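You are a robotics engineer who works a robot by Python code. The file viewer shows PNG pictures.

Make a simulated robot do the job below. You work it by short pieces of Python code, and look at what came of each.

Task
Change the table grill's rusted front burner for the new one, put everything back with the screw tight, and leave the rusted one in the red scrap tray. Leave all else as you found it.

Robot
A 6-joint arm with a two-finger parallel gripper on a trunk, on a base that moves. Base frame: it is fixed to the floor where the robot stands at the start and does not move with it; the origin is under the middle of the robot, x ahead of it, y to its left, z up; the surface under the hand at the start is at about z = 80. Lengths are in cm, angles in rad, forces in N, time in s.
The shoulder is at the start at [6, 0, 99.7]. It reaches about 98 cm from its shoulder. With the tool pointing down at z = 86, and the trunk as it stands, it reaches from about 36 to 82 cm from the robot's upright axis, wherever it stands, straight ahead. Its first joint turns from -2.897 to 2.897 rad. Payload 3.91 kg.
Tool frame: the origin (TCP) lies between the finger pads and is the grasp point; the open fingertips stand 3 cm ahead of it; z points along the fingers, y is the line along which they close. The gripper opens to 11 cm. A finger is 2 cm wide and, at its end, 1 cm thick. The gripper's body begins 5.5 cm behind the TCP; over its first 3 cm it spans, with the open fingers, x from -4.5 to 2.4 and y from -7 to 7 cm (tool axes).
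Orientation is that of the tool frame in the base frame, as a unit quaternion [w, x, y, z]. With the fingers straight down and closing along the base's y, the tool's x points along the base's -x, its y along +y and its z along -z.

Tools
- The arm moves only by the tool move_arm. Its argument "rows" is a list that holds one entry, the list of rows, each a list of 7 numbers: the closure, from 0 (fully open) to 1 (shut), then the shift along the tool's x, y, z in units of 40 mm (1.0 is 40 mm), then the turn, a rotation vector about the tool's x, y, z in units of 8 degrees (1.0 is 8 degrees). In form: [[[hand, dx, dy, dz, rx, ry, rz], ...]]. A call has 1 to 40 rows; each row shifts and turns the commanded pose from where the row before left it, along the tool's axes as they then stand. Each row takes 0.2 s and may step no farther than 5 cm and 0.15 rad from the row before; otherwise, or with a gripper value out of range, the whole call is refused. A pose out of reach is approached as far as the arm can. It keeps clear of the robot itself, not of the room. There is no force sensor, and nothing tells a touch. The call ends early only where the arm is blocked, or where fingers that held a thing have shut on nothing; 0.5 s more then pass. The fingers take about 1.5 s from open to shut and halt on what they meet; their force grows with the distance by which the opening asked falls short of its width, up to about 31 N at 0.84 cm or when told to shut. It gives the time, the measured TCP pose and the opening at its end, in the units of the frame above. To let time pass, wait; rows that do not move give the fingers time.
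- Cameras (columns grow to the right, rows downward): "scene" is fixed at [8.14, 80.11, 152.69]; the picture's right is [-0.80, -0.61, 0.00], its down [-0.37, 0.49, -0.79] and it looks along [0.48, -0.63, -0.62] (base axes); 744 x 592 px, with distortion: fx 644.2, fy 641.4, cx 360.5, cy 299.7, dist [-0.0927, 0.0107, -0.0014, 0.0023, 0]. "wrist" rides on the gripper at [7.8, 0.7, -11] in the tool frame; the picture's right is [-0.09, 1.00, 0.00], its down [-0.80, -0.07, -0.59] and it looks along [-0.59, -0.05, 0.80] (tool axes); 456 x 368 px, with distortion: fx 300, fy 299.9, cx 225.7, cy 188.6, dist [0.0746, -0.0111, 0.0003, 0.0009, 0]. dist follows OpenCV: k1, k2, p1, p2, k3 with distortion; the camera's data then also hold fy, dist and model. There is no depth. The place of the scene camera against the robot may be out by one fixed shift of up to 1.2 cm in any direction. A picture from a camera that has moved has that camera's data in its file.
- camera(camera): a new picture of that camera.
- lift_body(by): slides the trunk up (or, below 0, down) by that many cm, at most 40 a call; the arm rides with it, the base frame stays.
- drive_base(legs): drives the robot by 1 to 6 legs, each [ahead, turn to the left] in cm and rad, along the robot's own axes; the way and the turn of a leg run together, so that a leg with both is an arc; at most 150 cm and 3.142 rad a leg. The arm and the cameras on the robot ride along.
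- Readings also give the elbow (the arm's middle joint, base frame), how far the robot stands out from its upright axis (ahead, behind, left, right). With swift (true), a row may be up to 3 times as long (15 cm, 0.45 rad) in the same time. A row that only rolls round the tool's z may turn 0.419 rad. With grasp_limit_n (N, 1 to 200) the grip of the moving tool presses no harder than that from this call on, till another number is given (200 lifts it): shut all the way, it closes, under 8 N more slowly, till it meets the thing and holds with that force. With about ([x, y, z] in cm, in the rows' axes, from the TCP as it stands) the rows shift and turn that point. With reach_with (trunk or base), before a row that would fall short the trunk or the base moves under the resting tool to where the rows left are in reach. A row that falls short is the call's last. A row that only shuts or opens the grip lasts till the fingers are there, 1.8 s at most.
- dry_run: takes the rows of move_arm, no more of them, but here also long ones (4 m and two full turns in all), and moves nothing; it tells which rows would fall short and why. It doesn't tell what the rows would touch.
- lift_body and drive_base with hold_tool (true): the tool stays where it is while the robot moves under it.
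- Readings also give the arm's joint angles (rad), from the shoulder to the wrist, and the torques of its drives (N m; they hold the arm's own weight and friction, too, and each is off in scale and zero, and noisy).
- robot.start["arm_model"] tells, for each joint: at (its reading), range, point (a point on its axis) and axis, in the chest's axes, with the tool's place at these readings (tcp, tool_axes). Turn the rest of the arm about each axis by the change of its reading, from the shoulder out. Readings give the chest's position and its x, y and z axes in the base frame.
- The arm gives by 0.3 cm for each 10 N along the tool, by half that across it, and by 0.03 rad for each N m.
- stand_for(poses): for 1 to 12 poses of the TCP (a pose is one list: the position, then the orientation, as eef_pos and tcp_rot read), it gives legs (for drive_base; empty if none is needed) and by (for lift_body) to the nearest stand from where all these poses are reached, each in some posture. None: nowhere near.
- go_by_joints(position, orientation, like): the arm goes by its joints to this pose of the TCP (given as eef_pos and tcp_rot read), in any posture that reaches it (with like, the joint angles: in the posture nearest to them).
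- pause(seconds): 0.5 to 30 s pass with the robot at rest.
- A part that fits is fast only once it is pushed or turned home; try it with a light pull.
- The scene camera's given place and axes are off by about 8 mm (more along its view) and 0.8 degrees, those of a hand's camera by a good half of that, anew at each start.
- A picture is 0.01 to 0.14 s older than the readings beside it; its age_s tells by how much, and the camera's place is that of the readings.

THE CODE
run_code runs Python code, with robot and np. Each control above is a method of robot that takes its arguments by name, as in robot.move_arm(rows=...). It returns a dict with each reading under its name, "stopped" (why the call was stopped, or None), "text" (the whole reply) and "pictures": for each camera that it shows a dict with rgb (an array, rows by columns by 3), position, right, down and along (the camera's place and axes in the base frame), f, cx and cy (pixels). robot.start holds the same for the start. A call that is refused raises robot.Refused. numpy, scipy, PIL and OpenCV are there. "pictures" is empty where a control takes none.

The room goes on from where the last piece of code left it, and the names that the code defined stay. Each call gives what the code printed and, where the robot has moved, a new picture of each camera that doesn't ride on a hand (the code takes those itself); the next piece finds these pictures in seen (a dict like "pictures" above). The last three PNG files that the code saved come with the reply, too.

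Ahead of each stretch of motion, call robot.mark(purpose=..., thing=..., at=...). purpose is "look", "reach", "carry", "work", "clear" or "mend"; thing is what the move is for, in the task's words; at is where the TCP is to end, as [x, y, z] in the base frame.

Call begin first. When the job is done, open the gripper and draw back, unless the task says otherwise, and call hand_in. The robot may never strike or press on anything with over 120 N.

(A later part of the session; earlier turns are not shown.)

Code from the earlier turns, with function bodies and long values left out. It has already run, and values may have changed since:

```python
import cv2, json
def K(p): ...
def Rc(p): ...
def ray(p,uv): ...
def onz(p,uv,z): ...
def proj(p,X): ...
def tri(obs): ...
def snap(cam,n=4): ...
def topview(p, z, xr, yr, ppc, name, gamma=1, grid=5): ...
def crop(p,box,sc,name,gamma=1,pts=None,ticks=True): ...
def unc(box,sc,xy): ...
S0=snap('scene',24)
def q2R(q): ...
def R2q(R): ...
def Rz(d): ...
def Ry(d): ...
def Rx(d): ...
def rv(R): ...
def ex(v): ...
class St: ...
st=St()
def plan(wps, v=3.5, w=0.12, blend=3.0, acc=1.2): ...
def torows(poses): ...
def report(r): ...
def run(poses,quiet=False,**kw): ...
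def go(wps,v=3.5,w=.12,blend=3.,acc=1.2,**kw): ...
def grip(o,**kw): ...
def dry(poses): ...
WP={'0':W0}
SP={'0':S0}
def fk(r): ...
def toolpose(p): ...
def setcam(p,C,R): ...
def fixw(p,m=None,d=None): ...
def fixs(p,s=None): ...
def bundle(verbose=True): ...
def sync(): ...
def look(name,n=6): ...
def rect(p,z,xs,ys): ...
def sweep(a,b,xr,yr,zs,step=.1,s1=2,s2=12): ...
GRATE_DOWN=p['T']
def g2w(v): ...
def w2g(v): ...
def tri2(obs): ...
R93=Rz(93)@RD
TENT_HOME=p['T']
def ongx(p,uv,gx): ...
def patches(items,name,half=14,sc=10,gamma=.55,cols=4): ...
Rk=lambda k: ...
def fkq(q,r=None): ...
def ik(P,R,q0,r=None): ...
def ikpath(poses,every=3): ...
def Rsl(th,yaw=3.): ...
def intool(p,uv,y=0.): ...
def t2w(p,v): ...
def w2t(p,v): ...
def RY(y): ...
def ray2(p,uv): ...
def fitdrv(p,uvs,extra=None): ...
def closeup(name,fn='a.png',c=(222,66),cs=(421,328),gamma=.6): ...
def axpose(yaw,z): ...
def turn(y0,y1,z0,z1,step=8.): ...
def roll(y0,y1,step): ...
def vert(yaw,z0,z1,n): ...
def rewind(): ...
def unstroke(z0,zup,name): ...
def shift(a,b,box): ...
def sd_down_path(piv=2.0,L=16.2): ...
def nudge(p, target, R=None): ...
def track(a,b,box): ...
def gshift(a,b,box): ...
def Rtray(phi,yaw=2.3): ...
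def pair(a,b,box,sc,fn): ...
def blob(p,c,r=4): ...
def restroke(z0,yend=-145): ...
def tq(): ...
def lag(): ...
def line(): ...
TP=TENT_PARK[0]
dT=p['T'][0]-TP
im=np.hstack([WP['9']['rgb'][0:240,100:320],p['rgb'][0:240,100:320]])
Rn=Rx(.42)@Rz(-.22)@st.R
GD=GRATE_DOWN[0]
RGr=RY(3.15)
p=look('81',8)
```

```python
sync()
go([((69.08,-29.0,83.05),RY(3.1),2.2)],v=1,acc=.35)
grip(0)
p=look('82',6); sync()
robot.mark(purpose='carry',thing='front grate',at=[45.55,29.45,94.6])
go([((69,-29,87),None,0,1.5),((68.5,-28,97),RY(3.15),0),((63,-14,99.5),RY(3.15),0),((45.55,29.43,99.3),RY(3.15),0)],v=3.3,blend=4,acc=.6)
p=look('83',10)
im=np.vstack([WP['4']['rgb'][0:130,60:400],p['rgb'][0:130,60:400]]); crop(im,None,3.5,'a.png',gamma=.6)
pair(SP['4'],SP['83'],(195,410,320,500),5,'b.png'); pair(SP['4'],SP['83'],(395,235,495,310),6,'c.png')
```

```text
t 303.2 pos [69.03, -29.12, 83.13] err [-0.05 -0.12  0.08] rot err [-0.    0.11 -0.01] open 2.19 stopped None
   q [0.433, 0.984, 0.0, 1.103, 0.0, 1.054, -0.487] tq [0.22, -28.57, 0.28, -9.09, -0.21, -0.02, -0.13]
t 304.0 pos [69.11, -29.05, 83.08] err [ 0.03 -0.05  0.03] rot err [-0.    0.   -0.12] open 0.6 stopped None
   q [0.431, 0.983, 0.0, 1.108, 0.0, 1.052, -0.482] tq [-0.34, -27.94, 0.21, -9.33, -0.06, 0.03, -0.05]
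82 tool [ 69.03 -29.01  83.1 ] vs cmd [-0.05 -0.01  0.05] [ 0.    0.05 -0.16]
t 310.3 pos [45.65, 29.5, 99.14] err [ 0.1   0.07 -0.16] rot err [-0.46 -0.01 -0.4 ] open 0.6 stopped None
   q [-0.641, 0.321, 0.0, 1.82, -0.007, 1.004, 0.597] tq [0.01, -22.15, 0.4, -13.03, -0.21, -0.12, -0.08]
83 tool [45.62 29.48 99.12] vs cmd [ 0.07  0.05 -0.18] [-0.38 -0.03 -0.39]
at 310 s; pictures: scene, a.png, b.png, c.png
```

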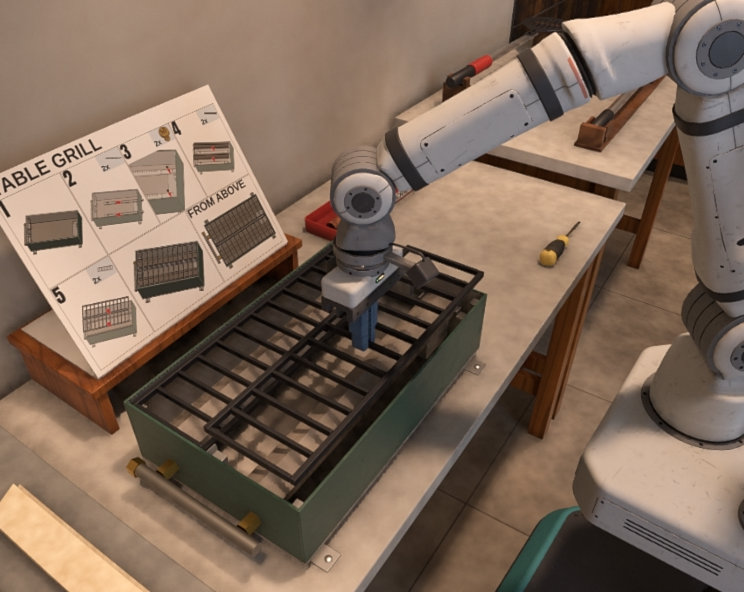

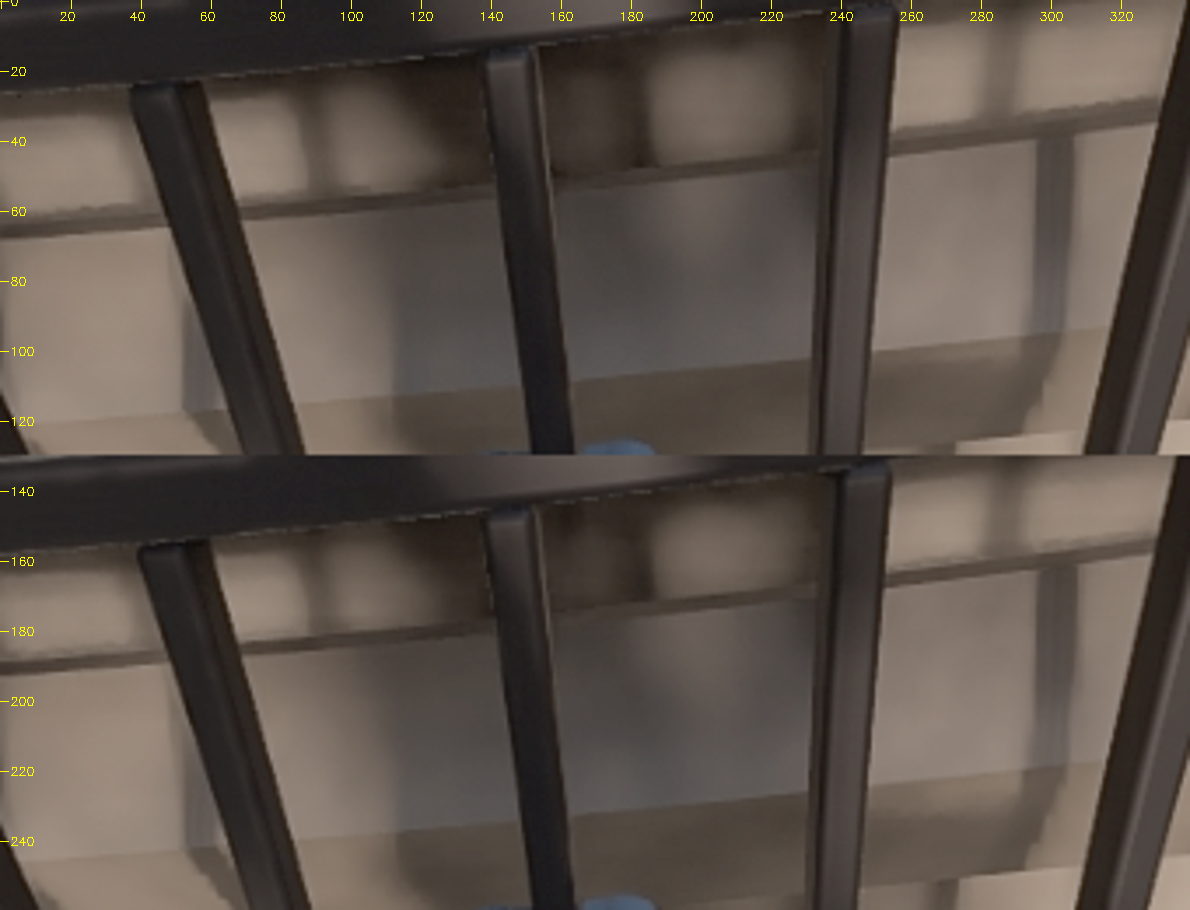

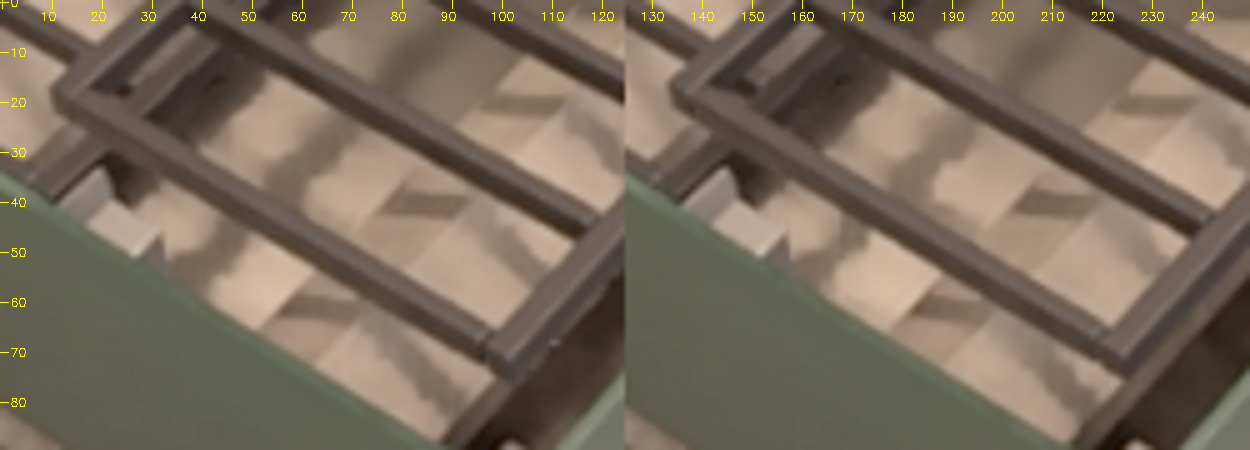

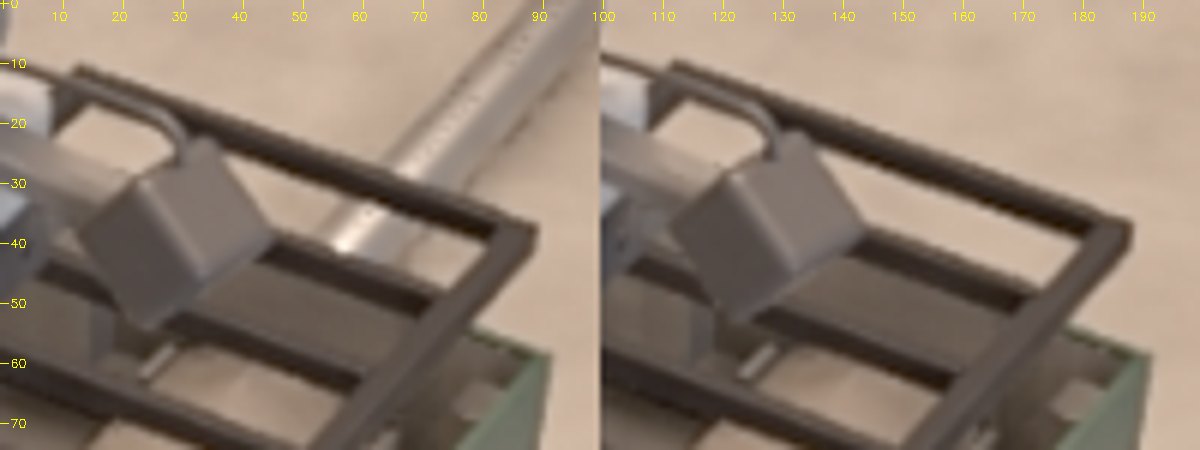

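```python
R4=WP['3g']['T'][1]
def fixR(p,Rt): return Rt@p['T'][1].T@st.R
go([(nudge(p,(45.44,29.45,96.3)),fixR(p,R4),0)],v=1,acc=.3)
p=look('84',4); print(np.degrees(rv(p['T'][1]@R4.T)))
e=np.array([45.44,29.45,94.72])-p['T'][0]; e[:2]*=.6
go([(st.P+e,ex(.6*rv(R4@p['T'][1].T))@st.R,0)],v=.45,acc=.2)
p=look('85',8); print(np.degrees(rv(p['T'][1]@R4.T)))
pair(SP['3g'],SP['85'],(195,430,320,520),5,'b.png'); pair(SP['3g'],SP['85'],(395,255,495,330),6,'c.png')
```

```text
t 312.1 pos [45.46, 29.23, 96.38] err [ 0.09 -0.17 -0.1 ] rot err [-0.27 -0.36 -0.14] open 0.6 stopped None
   q [-0.641, 0.347, 0.0, 1.868, -0.005, 0.925, 0.586] tq [-0.04, -23.58, -0.18, -12.67, -0.19, 0.08, -0.09]
84 tool [45.42 29.24 96.31] vs cmd [ 0.04 -0.16 -0.18] [-0.38 -0.27 -0.17]
[ 0.002 -0.237  0.23 ]
t 313.5 pos [45.5, 29.55, 94.81] err [ 0.11  0.02 -0.09] rot err [-0.06 -0.04 -0.23] open 0.6 stopped None
   q [-0.642, 0.372, 0.0, 1.878, 0.003, 0.89, 0.585] tq [0.41, -22.14, 0.41, -12.21, -0.27, 0.03, -0.15]
85 tool [45.46 29.56 94.75] vs cmd [ 0.07  0.04 -0.15] [-0.12 -0.05 -0.21]
[0.264 0.12  0.043]
at 313 s; pictures: scene, b.png, c.png
```

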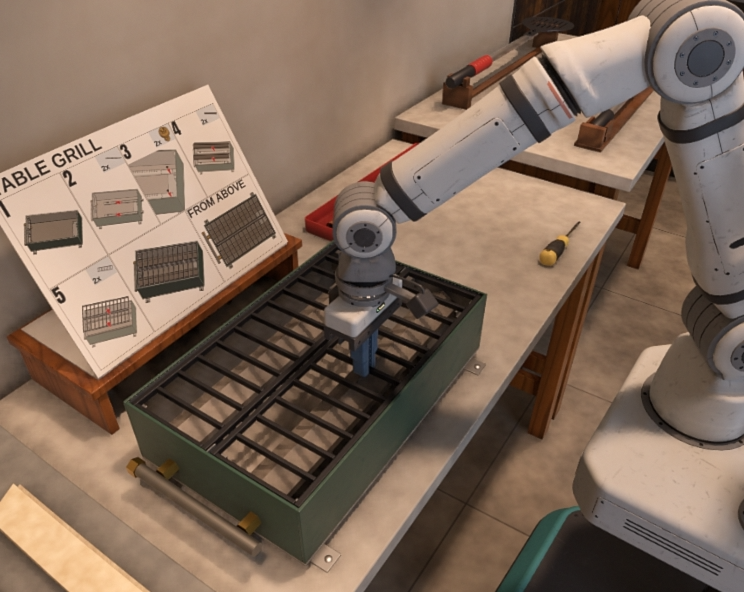

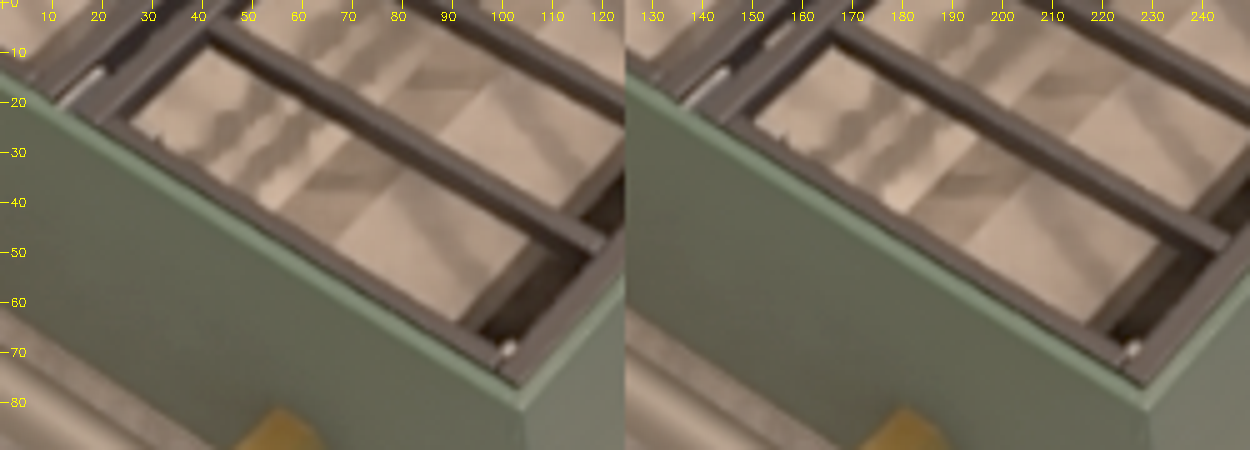

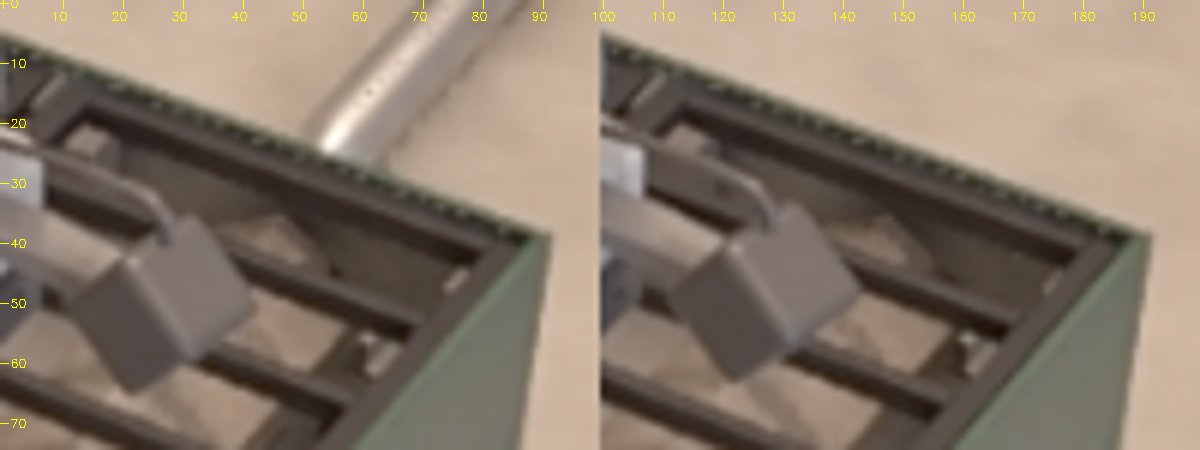

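```python
robot.mark(purpose='clear',thing='front grate',at=[46,12,113])
P=st.P+(0,0,-.1); run([(P,st.R,0),(P,st.R,2.2)],quiet=True)
go([(st.P+(0,0,6),None,2.2),((46,12,113),RY(2),11)],v=3,blend=2,acc=.7)
p=look('86',12)
pair(S0,SP['86'],(100,120,620,590),1.3,'a.png')
d=np.abs(cv2.GaussianBlur(S0['rgb'].astype(float),(0,0),1)-cv2.GaussianBlur(SP['86']['rgb'].astype(float),(0,0),1)); crop(np.clip(d*4,0,255).astype(np.uint8),None,1.6,'b.png')
crop(p,None,2.4,'c.png',gamma=.7)
```

```text
t 317.6 pos [46.01, 12.12, 112.97] err [ 0.01  0.12 -0.03] rot err [-0.22 -0.35  0.06] open 10.88 stopped None
   q [-0.295, 0.03, 0.0, 1.808, -0.005, 1.3, 0.26] tq [0.51, -12.31, -0.07, -9.42, -0.31, -0.04, -0.11]
86 tool [ 45.95  12.03 112.91] vs cmd [-0.05  0.03 -0.09] [-0.21 -0.32  0.05]
at 318 s; pictures: scene, a.png, b.png, c.png
```

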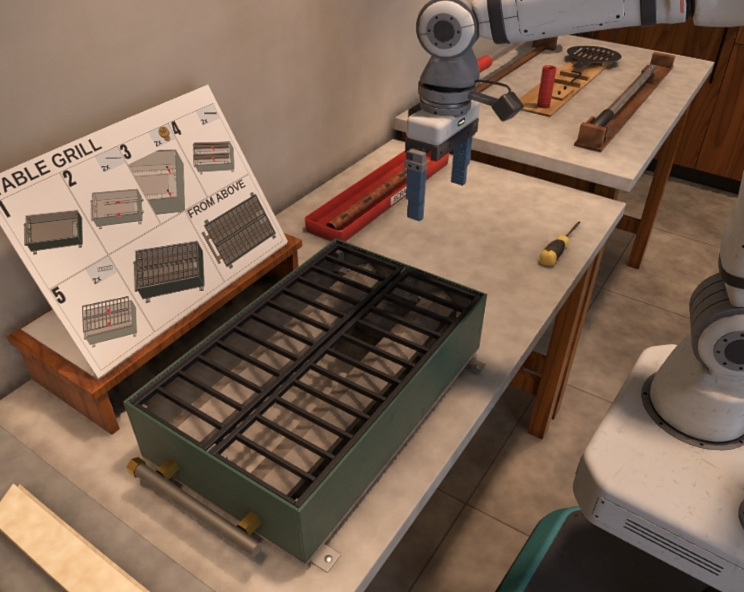

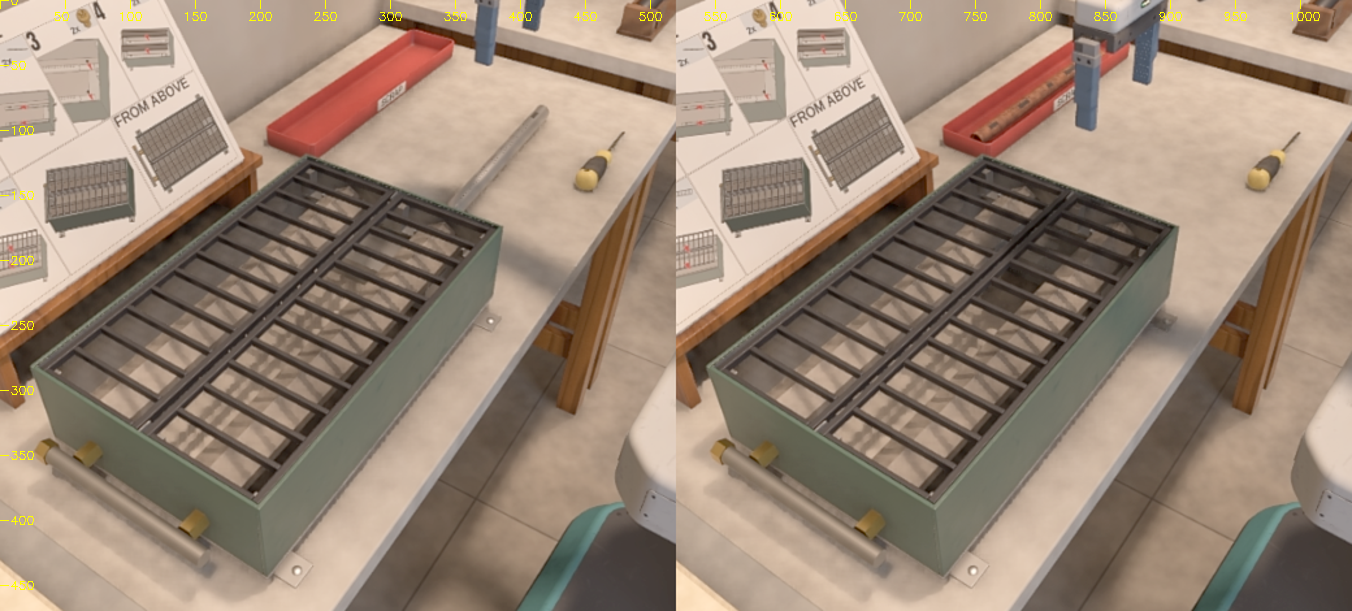

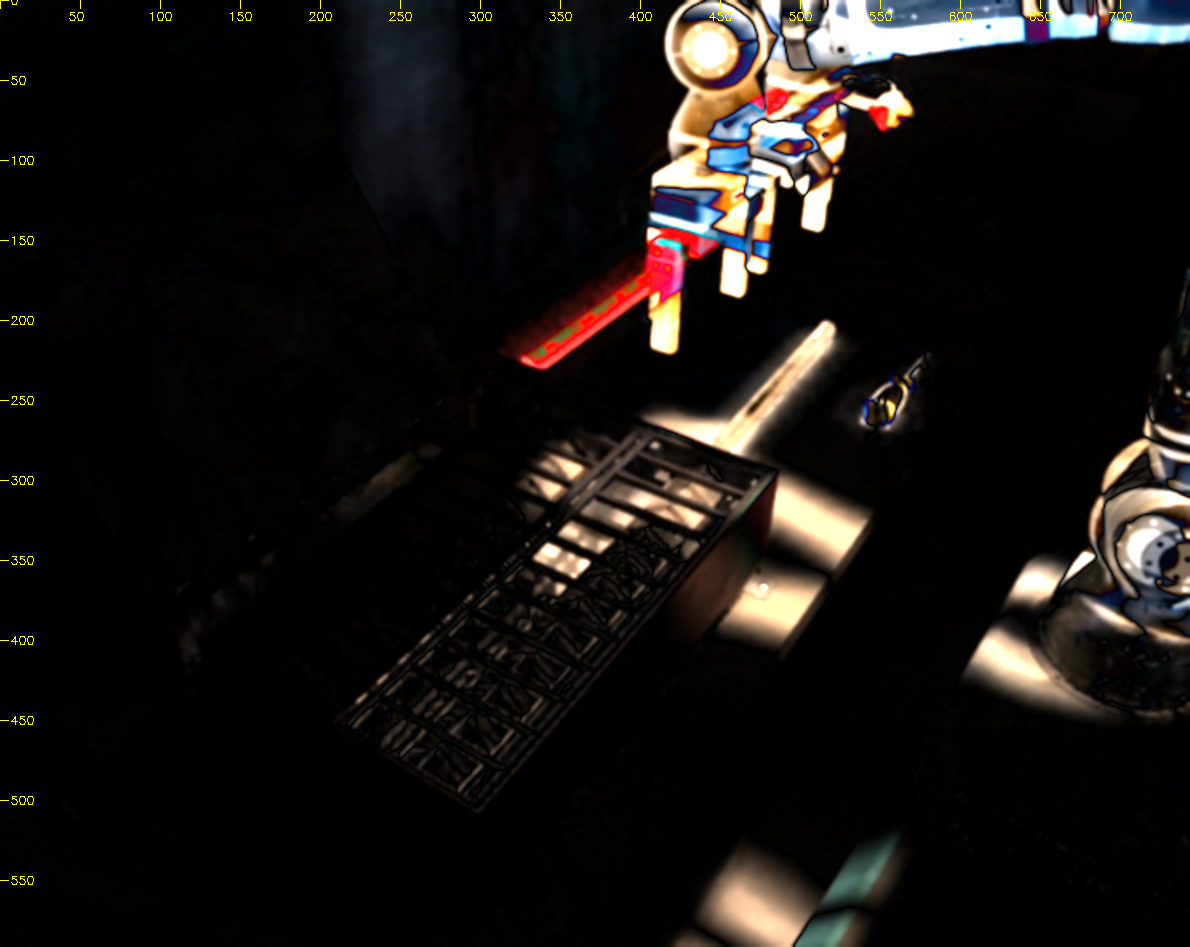

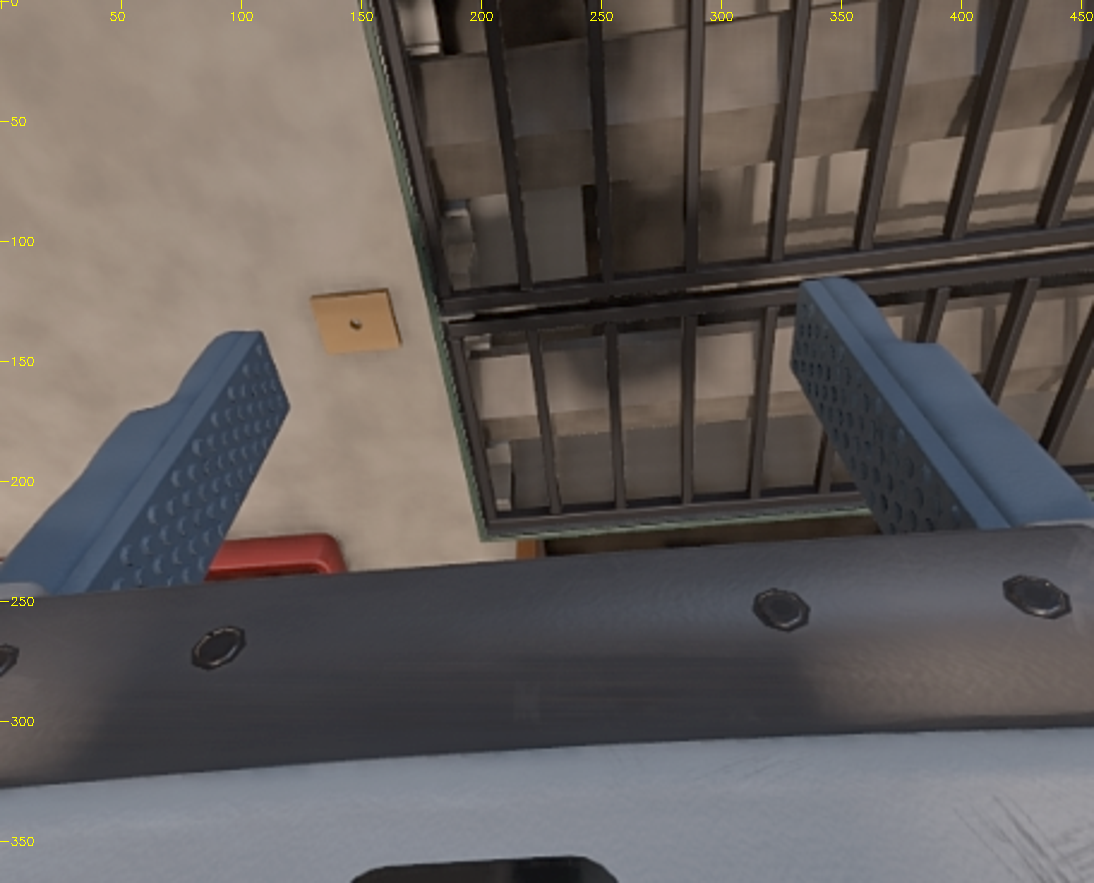

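Request:
hand_in()

```text
Handed in.
```

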